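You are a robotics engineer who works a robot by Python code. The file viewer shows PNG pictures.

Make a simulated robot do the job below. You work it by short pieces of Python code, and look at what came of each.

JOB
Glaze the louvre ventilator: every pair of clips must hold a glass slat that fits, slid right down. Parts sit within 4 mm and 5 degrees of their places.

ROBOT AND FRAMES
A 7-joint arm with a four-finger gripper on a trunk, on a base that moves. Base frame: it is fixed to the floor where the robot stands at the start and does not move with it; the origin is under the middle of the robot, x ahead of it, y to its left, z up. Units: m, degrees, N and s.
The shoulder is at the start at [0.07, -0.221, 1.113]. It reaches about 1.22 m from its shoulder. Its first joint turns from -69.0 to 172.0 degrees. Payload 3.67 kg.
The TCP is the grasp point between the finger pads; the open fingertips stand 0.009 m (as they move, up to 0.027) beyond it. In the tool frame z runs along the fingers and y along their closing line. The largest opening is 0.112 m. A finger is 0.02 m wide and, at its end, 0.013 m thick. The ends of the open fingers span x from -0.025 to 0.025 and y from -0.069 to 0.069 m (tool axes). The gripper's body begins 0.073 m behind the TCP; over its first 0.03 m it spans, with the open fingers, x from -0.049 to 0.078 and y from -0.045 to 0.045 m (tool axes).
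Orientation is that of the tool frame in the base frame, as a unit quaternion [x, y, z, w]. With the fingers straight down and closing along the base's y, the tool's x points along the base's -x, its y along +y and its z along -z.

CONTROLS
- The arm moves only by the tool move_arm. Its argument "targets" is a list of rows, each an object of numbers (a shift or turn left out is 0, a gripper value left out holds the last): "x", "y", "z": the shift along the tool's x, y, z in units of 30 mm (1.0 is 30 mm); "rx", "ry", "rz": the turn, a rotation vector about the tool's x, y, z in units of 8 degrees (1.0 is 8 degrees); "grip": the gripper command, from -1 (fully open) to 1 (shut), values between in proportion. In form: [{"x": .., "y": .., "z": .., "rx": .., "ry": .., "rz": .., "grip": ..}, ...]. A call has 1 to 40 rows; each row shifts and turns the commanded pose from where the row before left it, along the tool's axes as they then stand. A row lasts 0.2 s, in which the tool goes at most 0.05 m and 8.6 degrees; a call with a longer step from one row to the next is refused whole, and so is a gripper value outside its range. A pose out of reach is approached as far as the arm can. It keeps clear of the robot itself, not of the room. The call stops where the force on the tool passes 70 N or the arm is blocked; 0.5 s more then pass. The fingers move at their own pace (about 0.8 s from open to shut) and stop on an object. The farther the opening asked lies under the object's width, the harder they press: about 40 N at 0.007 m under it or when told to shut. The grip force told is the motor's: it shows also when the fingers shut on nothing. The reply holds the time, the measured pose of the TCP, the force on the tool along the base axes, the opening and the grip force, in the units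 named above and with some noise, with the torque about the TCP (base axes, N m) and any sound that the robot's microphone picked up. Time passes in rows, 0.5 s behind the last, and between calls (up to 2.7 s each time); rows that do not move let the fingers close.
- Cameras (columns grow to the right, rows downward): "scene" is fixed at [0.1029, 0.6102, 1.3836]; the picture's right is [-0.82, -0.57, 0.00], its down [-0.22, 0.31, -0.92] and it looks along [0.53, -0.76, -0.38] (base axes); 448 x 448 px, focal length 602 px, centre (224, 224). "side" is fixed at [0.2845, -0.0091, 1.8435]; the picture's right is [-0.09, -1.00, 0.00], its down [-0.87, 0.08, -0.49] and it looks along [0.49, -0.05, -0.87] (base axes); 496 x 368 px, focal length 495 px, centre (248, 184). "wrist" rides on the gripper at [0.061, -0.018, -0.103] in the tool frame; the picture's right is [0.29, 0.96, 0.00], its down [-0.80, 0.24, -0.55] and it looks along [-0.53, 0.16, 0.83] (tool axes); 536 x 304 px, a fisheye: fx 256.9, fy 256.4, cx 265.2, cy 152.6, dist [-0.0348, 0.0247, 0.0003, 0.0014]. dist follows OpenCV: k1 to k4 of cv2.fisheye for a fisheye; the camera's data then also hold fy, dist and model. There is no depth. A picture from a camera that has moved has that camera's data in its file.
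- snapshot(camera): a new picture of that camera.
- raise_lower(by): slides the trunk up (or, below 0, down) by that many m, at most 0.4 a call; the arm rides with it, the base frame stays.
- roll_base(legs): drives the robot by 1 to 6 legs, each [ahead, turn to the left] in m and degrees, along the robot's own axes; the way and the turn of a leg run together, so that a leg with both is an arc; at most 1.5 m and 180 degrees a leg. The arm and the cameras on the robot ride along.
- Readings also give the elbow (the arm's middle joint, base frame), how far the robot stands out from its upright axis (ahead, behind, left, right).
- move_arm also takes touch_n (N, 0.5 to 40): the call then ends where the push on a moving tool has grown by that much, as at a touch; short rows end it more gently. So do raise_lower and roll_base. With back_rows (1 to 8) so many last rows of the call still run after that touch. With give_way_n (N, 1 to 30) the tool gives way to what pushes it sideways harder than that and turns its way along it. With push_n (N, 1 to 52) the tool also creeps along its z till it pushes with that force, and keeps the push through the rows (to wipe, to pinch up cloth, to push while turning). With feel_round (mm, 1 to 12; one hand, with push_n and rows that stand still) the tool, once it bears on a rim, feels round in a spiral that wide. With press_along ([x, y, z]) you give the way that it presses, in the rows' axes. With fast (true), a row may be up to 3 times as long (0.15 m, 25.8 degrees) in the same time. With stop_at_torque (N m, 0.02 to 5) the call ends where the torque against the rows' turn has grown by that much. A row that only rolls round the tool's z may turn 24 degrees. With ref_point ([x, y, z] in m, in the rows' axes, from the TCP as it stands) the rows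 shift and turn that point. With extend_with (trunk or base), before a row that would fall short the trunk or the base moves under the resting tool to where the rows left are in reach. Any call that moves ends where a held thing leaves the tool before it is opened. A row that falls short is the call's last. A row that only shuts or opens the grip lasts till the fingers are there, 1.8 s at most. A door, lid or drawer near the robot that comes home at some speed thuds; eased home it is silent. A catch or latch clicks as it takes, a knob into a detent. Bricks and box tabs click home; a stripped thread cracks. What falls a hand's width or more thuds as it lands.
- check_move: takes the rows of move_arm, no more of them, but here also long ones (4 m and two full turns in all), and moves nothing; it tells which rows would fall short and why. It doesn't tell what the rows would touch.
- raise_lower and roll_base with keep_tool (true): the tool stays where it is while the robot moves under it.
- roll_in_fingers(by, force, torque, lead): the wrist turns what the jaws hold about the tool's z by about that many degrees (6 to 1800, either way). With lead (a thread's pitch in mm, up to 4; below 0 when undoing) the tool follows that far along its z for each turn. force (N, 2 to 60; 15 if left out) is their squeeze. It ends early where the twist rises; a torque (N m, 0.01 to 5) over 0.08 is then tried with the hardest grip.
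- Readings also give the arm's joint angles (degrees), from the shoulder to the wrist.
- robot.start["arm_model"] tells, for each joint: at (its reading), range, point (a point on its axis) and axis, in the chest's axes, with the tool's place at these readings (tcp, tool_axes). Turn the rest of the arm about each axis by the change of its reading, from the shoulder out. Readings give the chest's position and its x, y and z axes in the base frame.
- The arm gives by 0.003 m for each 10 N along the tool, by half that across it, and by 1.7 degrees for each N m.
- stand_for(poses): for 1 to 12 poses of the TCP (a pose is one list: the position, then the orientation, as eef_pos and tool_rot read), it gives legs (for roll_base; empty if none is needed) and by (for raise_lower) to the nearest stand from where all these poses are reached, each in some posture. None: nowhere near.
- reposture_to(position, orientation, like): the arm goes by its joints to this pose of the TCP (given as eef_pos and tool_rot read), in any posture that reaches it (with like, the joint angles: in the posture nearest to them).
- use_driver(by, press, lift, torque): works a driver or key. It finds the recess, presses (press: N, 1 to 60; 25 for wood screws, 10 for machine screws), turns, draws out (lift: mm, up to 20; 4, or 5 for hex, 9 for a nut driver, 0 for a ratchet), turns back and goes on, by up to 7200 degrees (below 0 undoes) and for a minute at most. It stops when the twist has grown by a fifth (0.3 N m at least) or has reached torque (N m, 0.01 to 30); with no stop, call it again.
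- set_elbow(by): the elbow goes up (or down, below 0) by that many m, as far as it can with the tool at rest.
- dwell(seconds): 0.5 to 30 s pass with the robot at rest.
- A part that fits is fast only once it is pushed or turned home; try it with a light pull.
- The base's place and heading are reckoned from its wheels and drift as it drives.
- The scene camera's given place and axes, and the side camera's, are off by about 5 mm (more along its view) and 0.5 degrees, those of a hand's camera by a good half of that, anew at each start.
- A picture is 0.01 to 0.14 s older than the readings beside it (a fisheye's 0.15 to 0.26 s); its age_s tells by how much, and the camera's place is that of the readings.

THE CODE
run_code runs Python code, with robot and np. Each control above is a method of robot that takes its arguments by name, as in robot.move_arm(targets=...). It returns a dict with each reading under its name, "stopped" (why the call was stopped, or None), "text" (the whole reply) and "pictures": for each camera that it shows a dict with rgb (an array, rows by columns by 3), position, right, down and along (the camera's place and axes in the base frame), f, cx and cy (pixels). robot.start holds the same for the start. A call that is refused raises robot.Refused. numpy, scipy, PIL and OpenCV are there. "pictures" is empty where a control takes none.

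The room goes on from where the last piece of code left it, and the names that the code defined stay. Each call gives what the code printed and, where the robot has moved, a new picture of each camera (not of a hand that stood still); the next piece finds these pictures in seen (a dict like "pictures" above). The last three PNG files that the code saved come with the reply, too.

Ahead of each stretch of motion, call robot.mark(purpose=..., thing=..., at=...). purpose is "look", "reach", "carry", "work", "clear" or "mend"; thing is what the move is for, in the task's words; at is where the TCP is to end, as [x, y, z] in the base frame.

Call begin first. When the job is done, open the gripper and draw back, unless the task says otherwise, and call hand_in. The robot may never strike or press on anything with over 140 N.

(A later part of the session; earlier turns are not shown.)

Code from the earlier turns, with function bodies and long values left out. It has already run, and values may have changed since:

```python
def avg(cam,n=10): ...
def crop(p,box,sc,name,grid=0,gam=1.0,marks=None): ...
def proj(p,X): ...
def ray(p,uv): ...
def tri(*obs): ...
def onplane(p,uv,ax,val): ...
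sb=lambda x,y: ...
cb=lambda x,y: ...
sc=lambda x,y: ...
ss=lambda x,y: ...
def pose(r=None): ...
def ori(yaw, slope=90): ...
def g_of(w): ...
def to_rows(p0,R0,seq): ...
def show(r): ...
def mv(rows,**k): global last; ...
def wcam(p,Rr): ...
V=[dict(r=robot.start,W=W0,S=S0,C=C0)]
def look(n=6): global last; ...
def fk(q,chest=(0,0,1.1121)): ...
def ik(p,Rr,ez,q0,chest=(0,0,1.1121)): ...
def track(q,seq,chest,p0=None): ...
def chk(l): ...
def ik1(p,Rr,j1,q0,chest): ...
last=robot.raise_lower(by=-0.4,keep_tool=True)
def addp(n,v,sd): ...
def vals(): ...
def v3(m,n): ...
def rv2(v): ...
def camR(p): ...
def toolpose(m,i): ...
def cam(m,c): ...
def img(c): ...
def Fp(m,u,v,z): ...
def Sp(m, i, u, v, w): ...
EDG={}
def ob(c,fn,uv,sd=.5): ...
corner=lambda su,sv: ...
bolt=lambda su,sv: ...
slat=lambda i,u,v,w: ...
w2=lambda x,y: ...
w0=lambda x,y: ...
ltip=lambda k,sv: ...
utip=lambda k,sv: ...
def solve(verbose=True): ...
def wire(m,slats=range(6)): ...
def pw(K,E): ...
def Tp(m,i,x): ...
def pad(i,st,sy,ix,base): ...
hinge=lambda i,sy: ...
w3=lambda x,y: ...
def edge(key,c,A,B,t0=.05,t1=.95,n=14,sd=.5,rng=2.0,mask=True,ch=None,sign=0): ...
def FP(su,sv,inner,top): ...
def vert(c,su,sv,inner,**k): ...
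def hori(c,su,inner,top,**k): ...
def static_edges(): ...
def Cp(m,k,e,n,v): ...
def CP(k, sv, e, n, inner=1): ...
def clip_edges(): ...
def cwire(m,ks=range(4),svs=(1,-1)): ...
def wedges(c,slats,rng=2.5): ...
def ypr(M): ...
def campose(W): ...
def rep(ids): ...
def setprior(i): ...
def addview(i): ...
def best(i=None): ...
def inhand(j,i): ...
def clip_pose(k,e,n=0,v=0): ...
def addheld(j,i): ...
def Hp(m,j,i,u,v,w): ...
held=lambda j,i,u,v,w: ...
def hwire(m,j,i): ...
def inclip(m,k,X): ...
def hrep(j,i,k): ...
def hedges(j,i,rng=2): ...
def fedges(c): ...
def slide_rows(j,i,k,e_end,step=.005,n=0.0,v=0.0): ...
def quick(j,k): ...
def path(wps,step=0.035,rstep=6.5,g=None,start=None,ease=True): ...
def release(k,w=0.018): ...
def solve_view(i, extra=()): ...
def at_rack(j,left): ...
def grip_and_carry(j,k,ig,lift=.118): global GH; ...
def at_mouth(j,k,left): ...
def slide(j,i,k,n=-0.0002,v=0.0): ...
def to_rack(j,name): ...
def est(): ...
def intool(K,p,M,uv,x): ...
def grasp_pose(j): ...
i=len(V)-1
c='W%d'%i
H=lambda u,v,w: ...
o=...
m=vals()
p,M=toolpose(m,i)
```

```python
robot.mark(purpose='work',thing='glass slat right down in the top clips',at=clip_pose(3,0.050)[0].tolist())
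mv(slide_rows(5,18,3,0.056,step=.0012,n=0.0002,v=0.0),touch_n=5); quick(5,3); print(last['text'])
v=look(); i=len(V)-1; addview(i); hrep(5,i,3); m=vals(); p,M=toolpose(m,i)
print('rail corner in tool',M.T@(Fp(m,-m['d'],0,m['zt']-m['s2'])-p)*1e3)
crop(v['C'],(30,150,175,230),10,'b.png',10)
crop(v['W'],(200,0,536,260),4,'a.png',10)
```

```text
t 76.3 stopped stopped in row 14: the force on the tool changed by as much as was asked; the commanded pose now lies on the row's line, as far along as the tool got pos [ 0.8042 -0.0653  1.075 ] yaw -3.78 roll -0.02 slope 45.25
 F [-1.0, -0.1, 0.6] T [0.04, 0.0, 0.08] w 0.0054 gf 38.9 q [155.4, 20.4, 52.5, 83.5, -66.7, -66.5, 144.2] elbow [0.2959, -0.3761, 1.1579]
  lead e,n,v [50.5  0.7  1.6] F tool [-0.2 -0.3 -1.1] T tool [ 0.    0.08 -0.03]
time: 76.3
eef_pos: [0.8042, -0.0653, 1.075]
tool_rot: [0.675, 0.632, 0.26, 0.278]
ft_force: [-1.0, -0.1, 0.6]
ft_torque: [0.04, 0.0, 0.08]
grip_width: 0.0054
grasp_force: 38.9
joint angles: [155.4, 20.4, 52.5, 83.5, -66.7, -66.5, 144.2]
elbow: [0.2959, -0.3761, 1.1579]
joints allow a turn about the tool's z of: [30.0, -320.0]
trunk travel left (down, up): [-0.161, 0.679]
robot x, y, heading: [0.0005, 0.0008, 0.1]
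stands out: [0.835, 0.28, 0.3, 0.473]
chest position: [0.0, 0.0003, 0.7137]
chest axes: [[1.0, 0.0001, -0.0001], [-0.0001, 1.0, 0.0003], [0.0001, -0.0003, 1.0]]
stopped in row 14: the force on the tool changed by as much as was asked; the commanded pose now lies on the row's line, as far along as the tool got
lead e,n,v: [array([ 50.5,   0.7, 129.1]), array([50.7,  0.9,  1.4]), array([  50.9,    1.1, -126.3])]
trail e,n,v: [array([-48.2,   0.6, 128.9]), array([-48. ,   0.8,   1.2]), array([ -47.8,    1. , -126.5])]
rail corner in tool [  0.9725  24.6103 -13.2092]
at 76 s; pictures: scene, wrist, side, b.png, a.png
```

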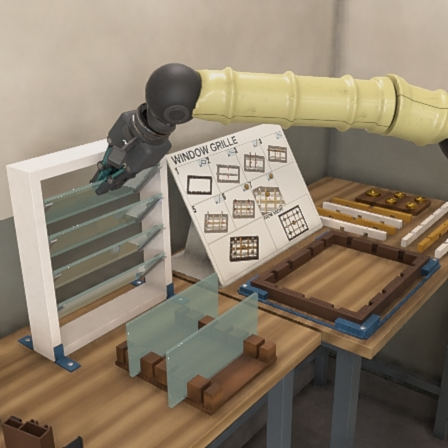

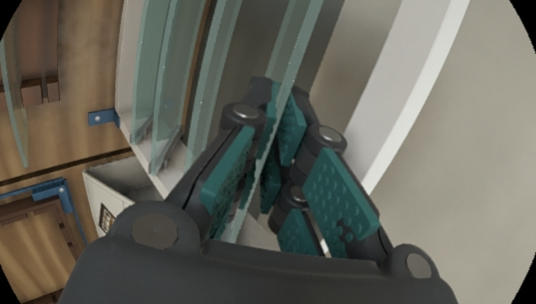

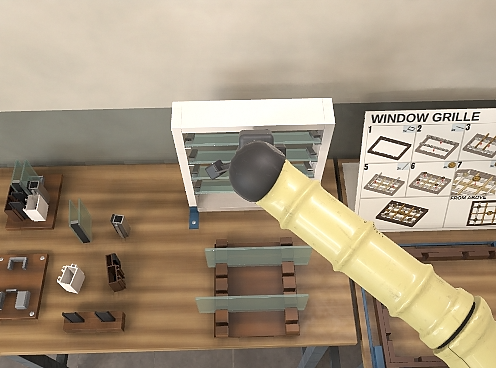

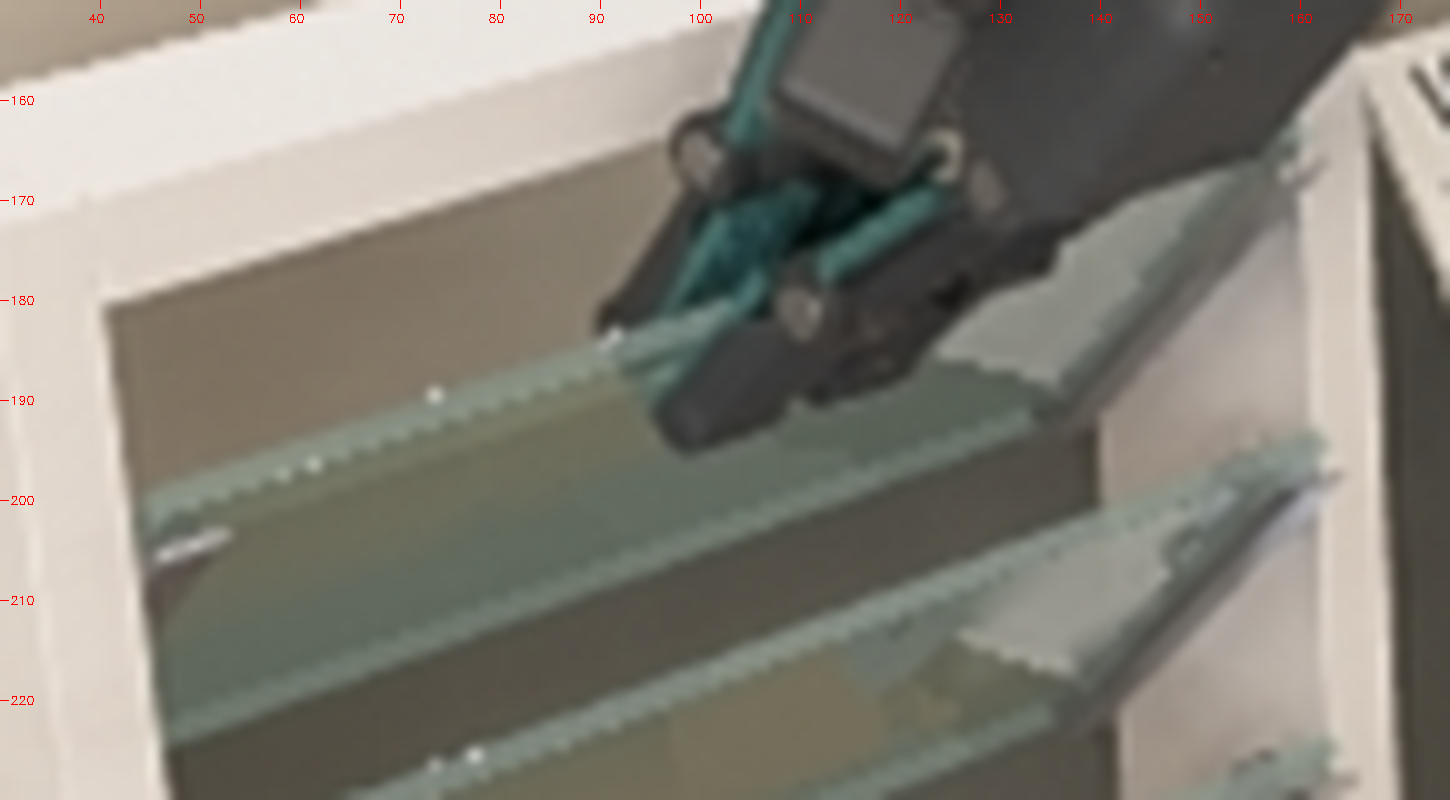

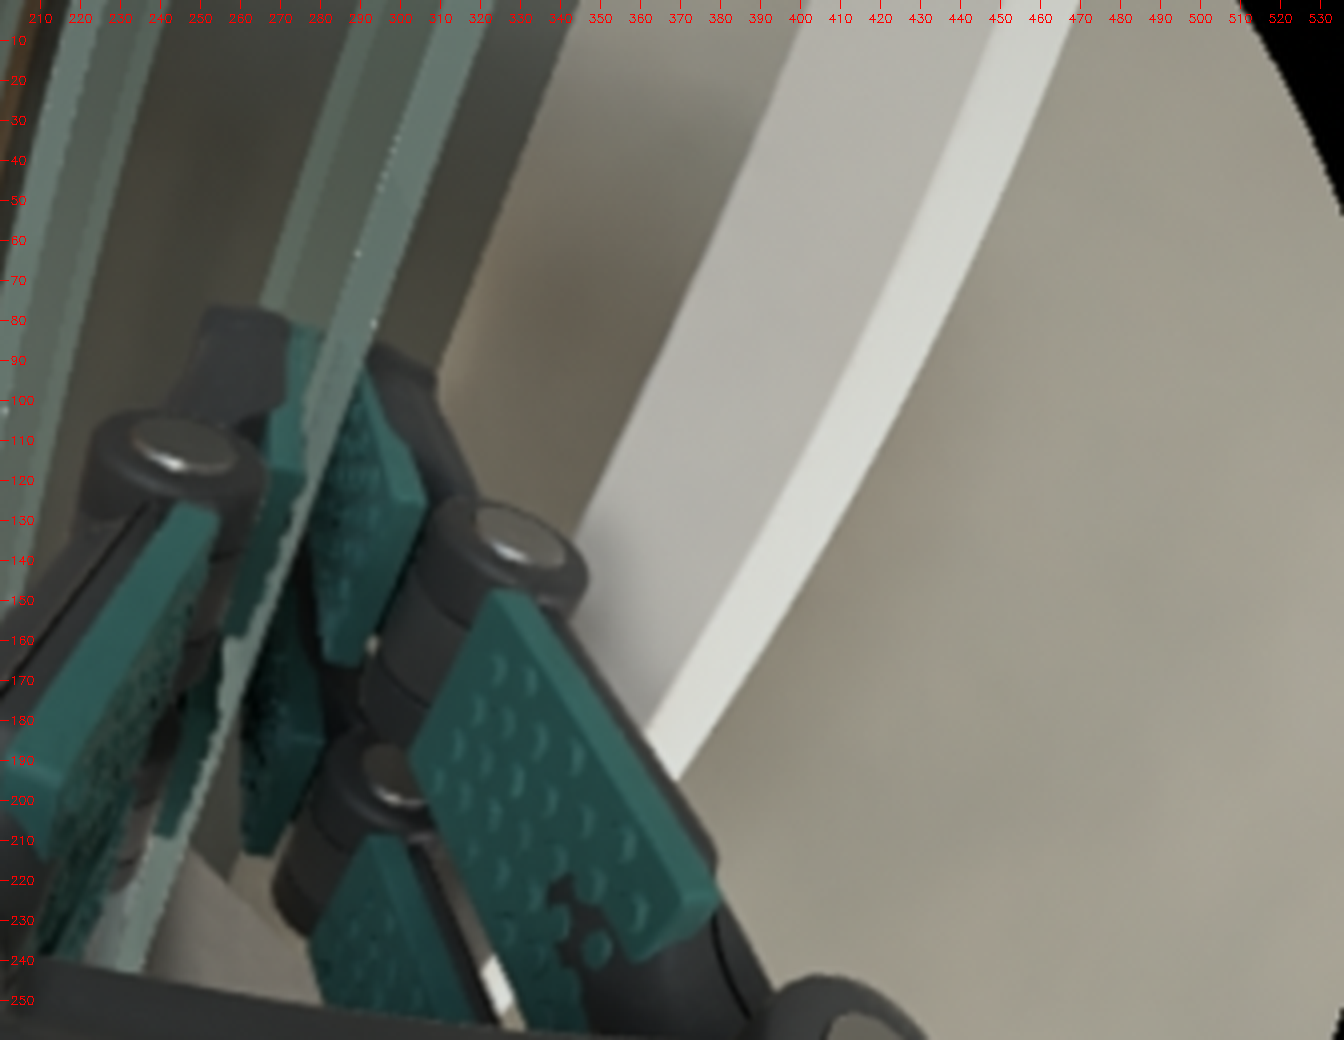

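```python
p0,R0=best(); pe=np.array([0.63,-0.055,1.20])
rows,seq=path([(p0+R0.apply([0,-.001,-.045]),R0,.012),(pe,ori(-3.7,52))],step=.03,start=(p0,R0))
for row,(p,Rr,_) in zip(rows,seq):
    d=np.linalg.norm(p-p0); row['grip']=g_of(np.interp(d,[.075,.17],[.013,.112]))
ck=robot.check_move(targets=rows)['text']; print(ck)
if 'every row' in ck:
    robot.mark(purpose='clear',thing='glazed louvre ventilator',at=pe.tolist())
    mv([dict(grip=g_of(.013))]+rows)
    Sf=avg('side',10); Cf=avg('scene',10); v=look(); v['S']=Sf; v['C']=Cf; iF=len(V)-1; addview(iF)
    crop(Sf,(165,115,345,235),8,'a.png',10); crop(Cf,(20,140,190,340),6,'b.png',10); crop(v['W'],(0,0,536,304),3,'c.png',20)
```

```text
every row is in reach
t 79.6 stopped None pos [ 0.6306 -0.0568  1.2   ] yaw -3.41 roll -0.20 slope 52.02
 F [0.0, -0.3, 0.0] T [0.01, -0.01, -0.01] w 0.112 gf 0.1 q [162.4, 23.4, 66.1, 81.4, -59.2, -89.0, 143.1] elbow [0.2334, -0.3981, 1.1751]
at 80 s; pictures: scene, wrist, side, a.png, b.png, c.png
```

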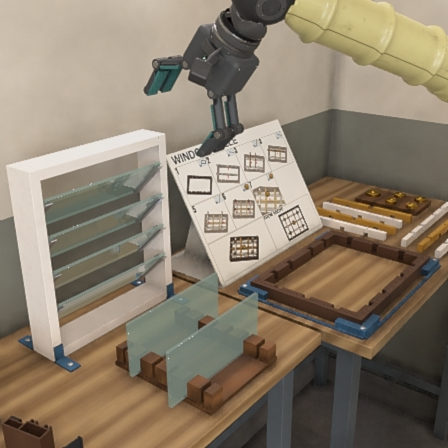

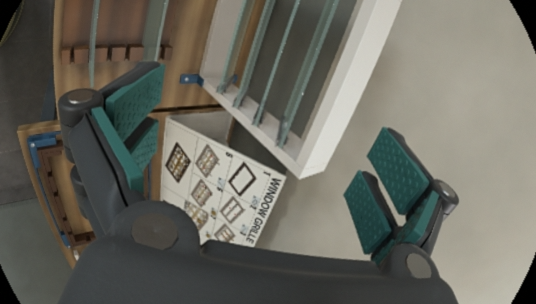

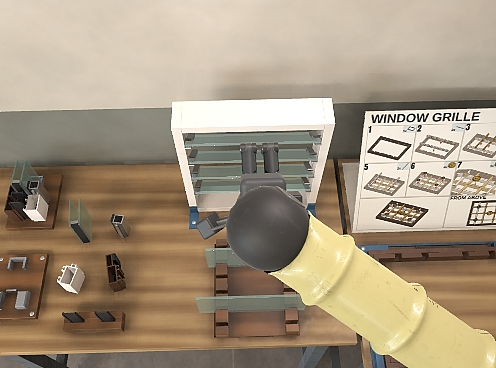

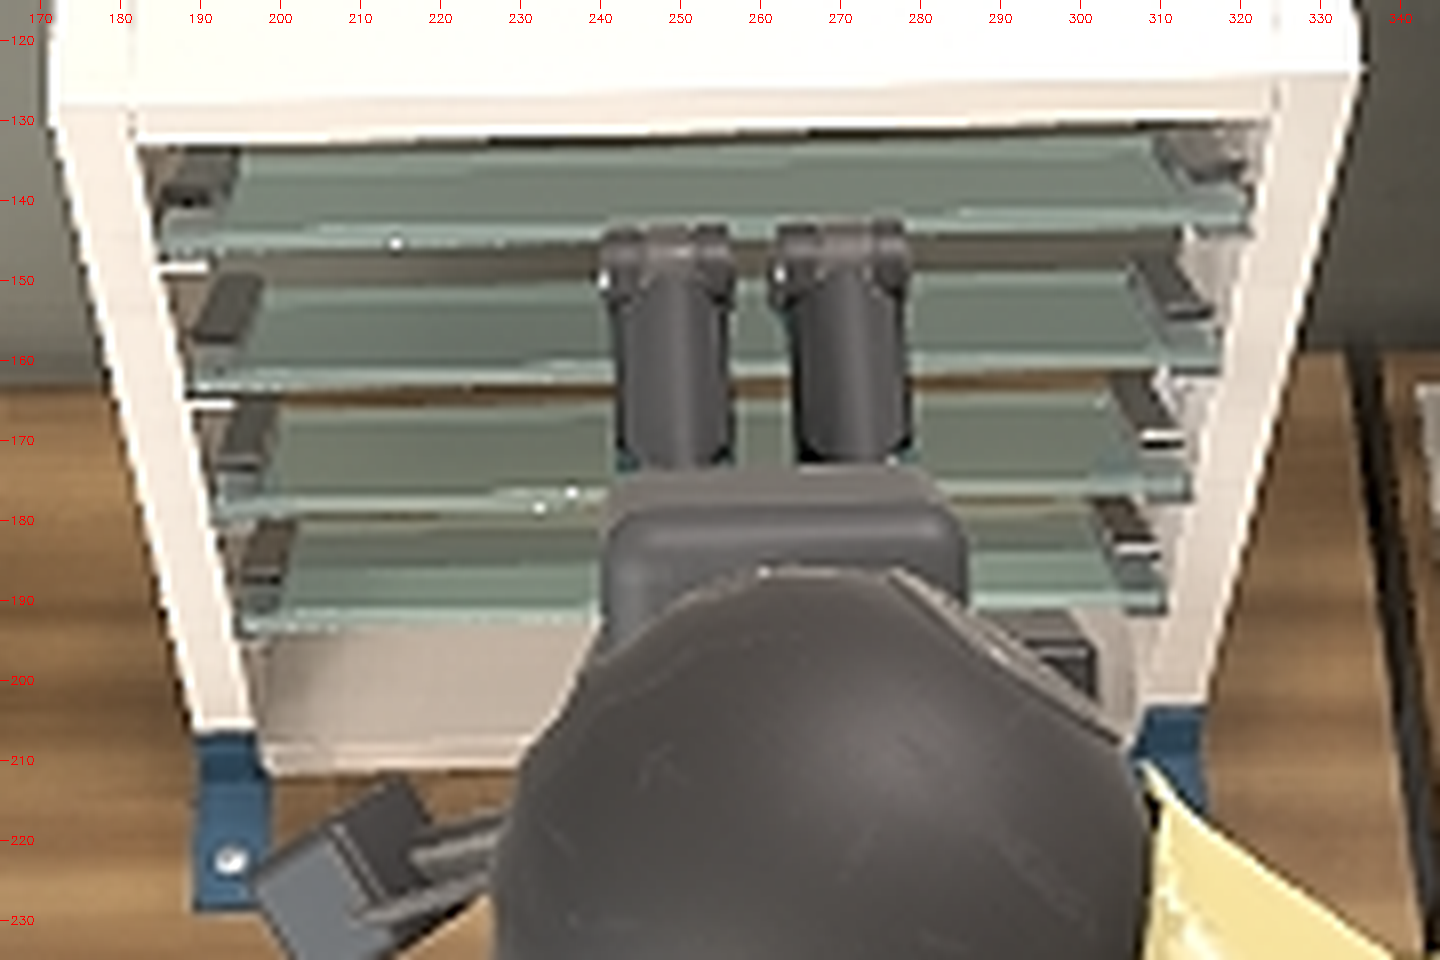

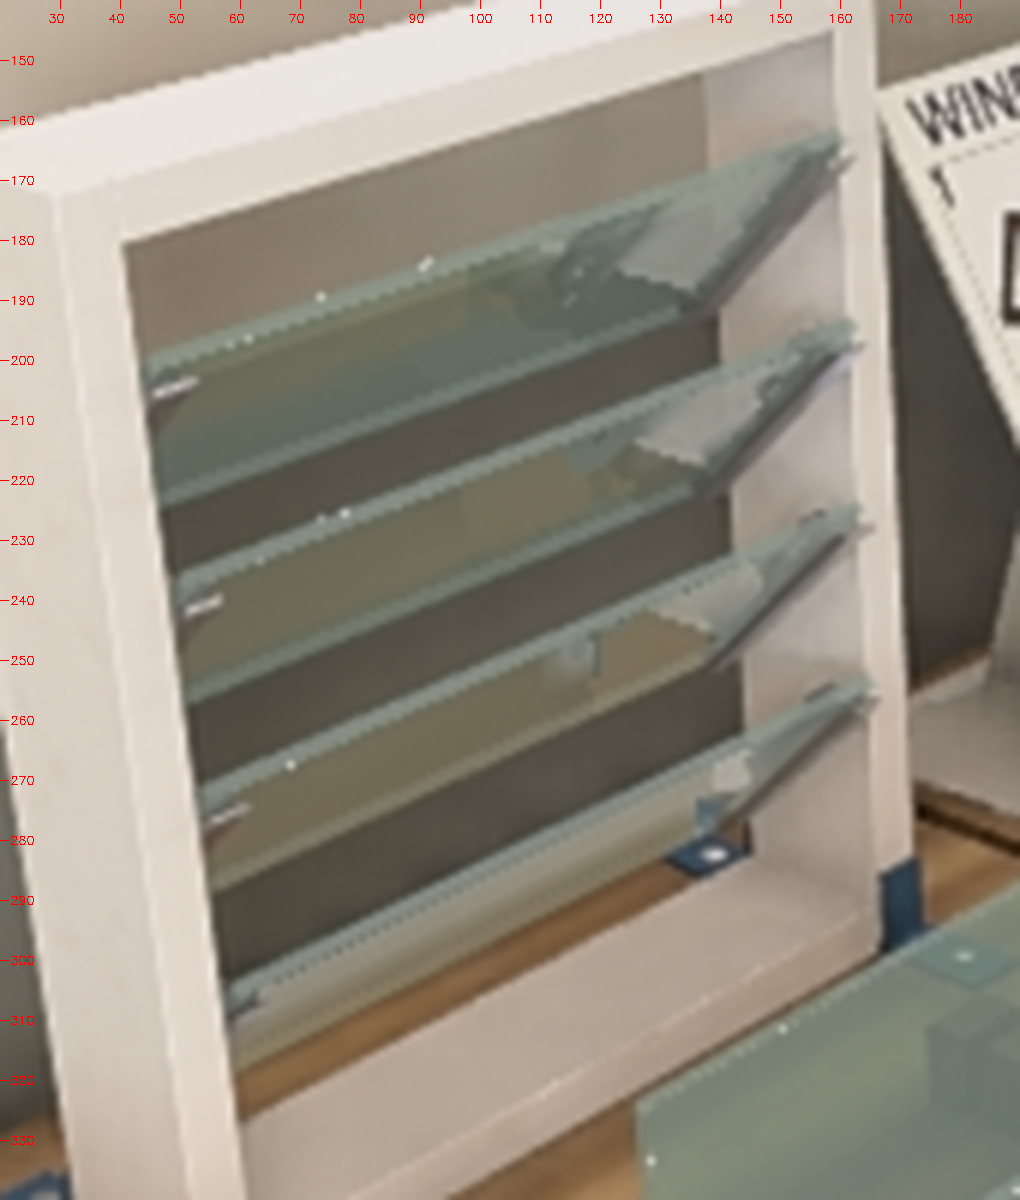

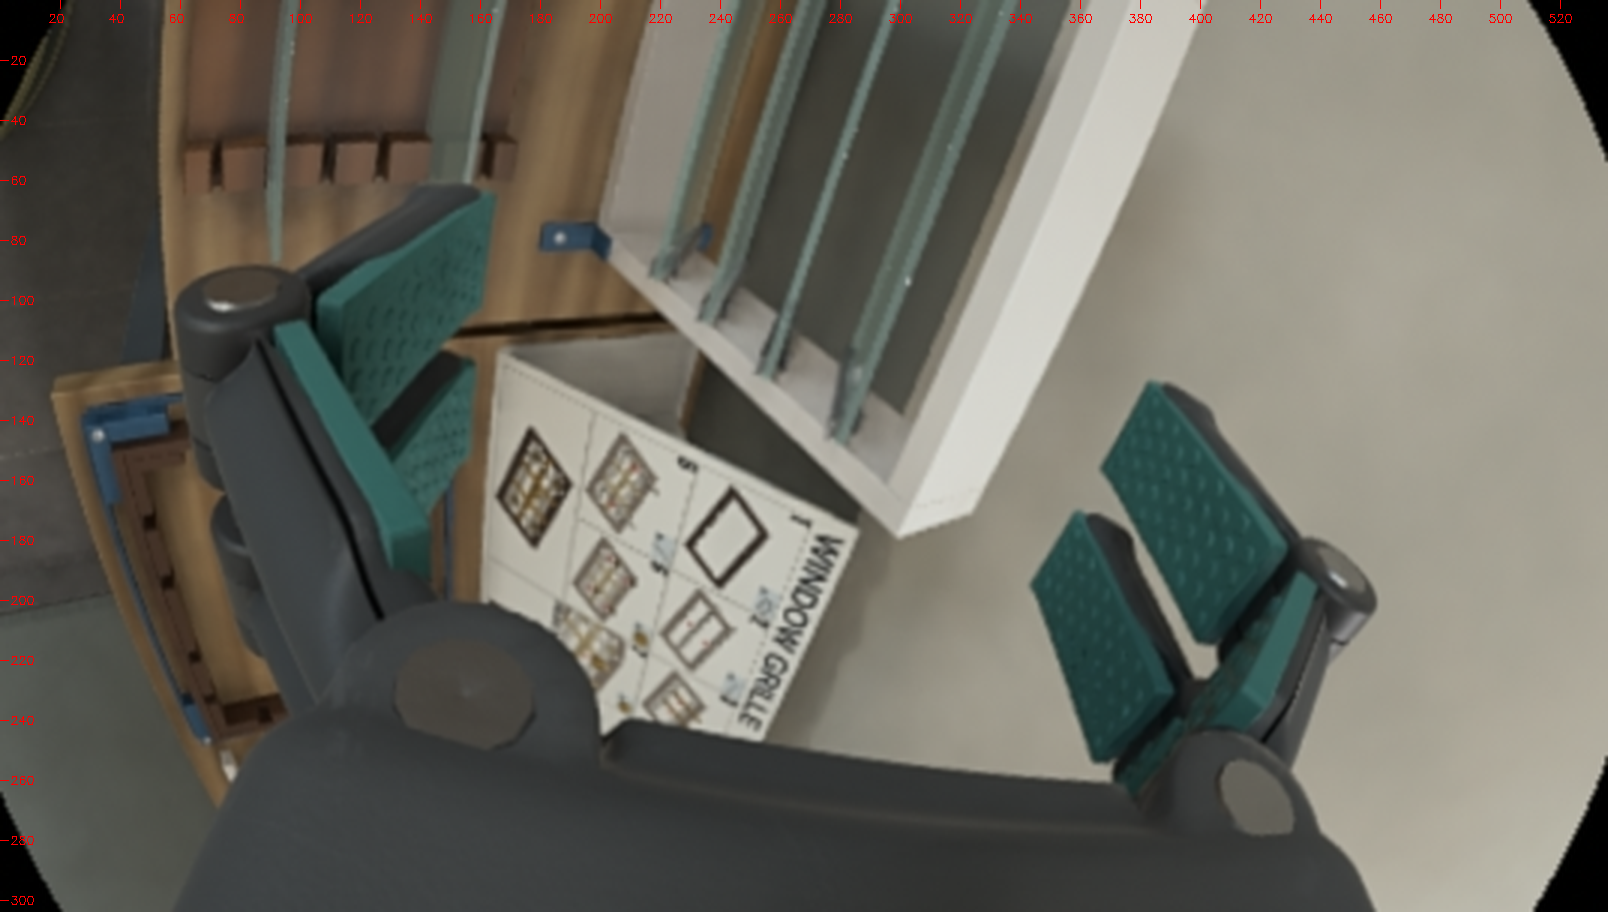

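```python
m=vals(); E=[]
def seat(k,u,v,w): return lambda m:Cp(m,k,.050-(1-w)*m['sh'],u*m['st']/2,v*m['L']/2)
for k in range(4):
    C,S='C%d'%iF,'S%d'%iF
    print(k,[edge('a',C,seat(k,1,1,0),seat(k,1,-1,0),.06,.3,6),edge('b',C,seat(k,1,1,0),seat(k,1,-1,0),.45,.7,6),edge('c',C,seat(k,-1,1,1),seat(k,-1,-1,1),.22,.5,6),edge('d',C,seat(k,-1,1,1),seat(k,-1,-1,1),.6,.9,6),
      edge('e',S,seat(k,-1,1,0),seat(k,-1,-1,0),.08,.3,6,rng=1.5),edge('f',S,seat(k,-1,1,0),seat(k,-1,-1,0),.82,.92,4,rng=1.5)])
    c_=[seat(k,1,1,0)(m),seat(k,1,-1,0)(m),seat(k,-1,-1,0)(m),seat(k,-1,-1,1)(m),seat(k,-1,1,1)(m)]; E+=[(c_[q],c_[q+1]) for q in range(4)]
crop(Cf,(20,140,300,420),4,'a.png',10,marks=pw(cam(m,'C0'),E+wire(m,(1,4))[16:]))
```

```text
0 ['C20 a n6 0.18/0.04', 'C20 b n6 0.18/0.05', 'C20 c n6 0.24/0.06', 'C20 d n6 0.37/0.13', 'S20 e none', 'S20 f n3 0.12/0.07']
1 ['C20 a n6 0.08/0.03', 'C20 b n6 0.08/0.03', 'C20 c n6 0.28/0.02', 'C20 d n6 0.29/0.03', 'S20 e n5 0.11/0.21', 'S20 f n4 0.20/0.14']
2 ['C20 a n6 -0.08/0.09', 'C20 b n6 -0.05/0.02', 'C20 c n6 0.15/0.02', 'C20 d n6 0.15/0.01', 'S20 e n6 0.21/0.18', 'S20 f n4 0.06/0.09']
3 ['C20 a n6 -0.17/0.29', 'C20 b n2 -0.32/0.03', 'C20 c n6 0.03/0.04', 'C20 d n6 0.03/0.03', 'S20 e n6 0.16/0.19', 'S20 f n4 0.18/0.18']
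at 80 s; pictures: a.png
```

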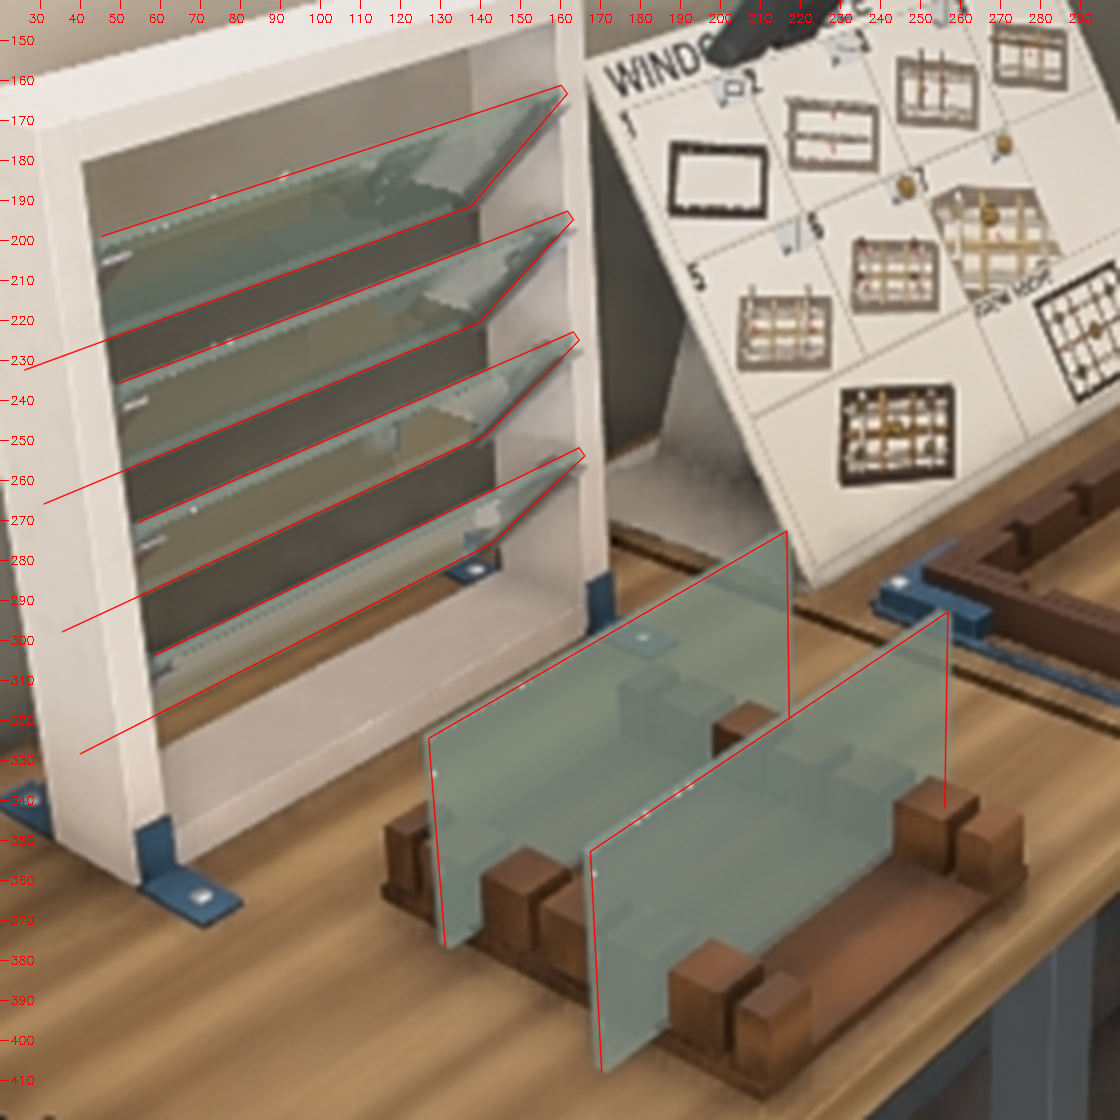

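Request:
hand_in()

```text
Handed in.
```

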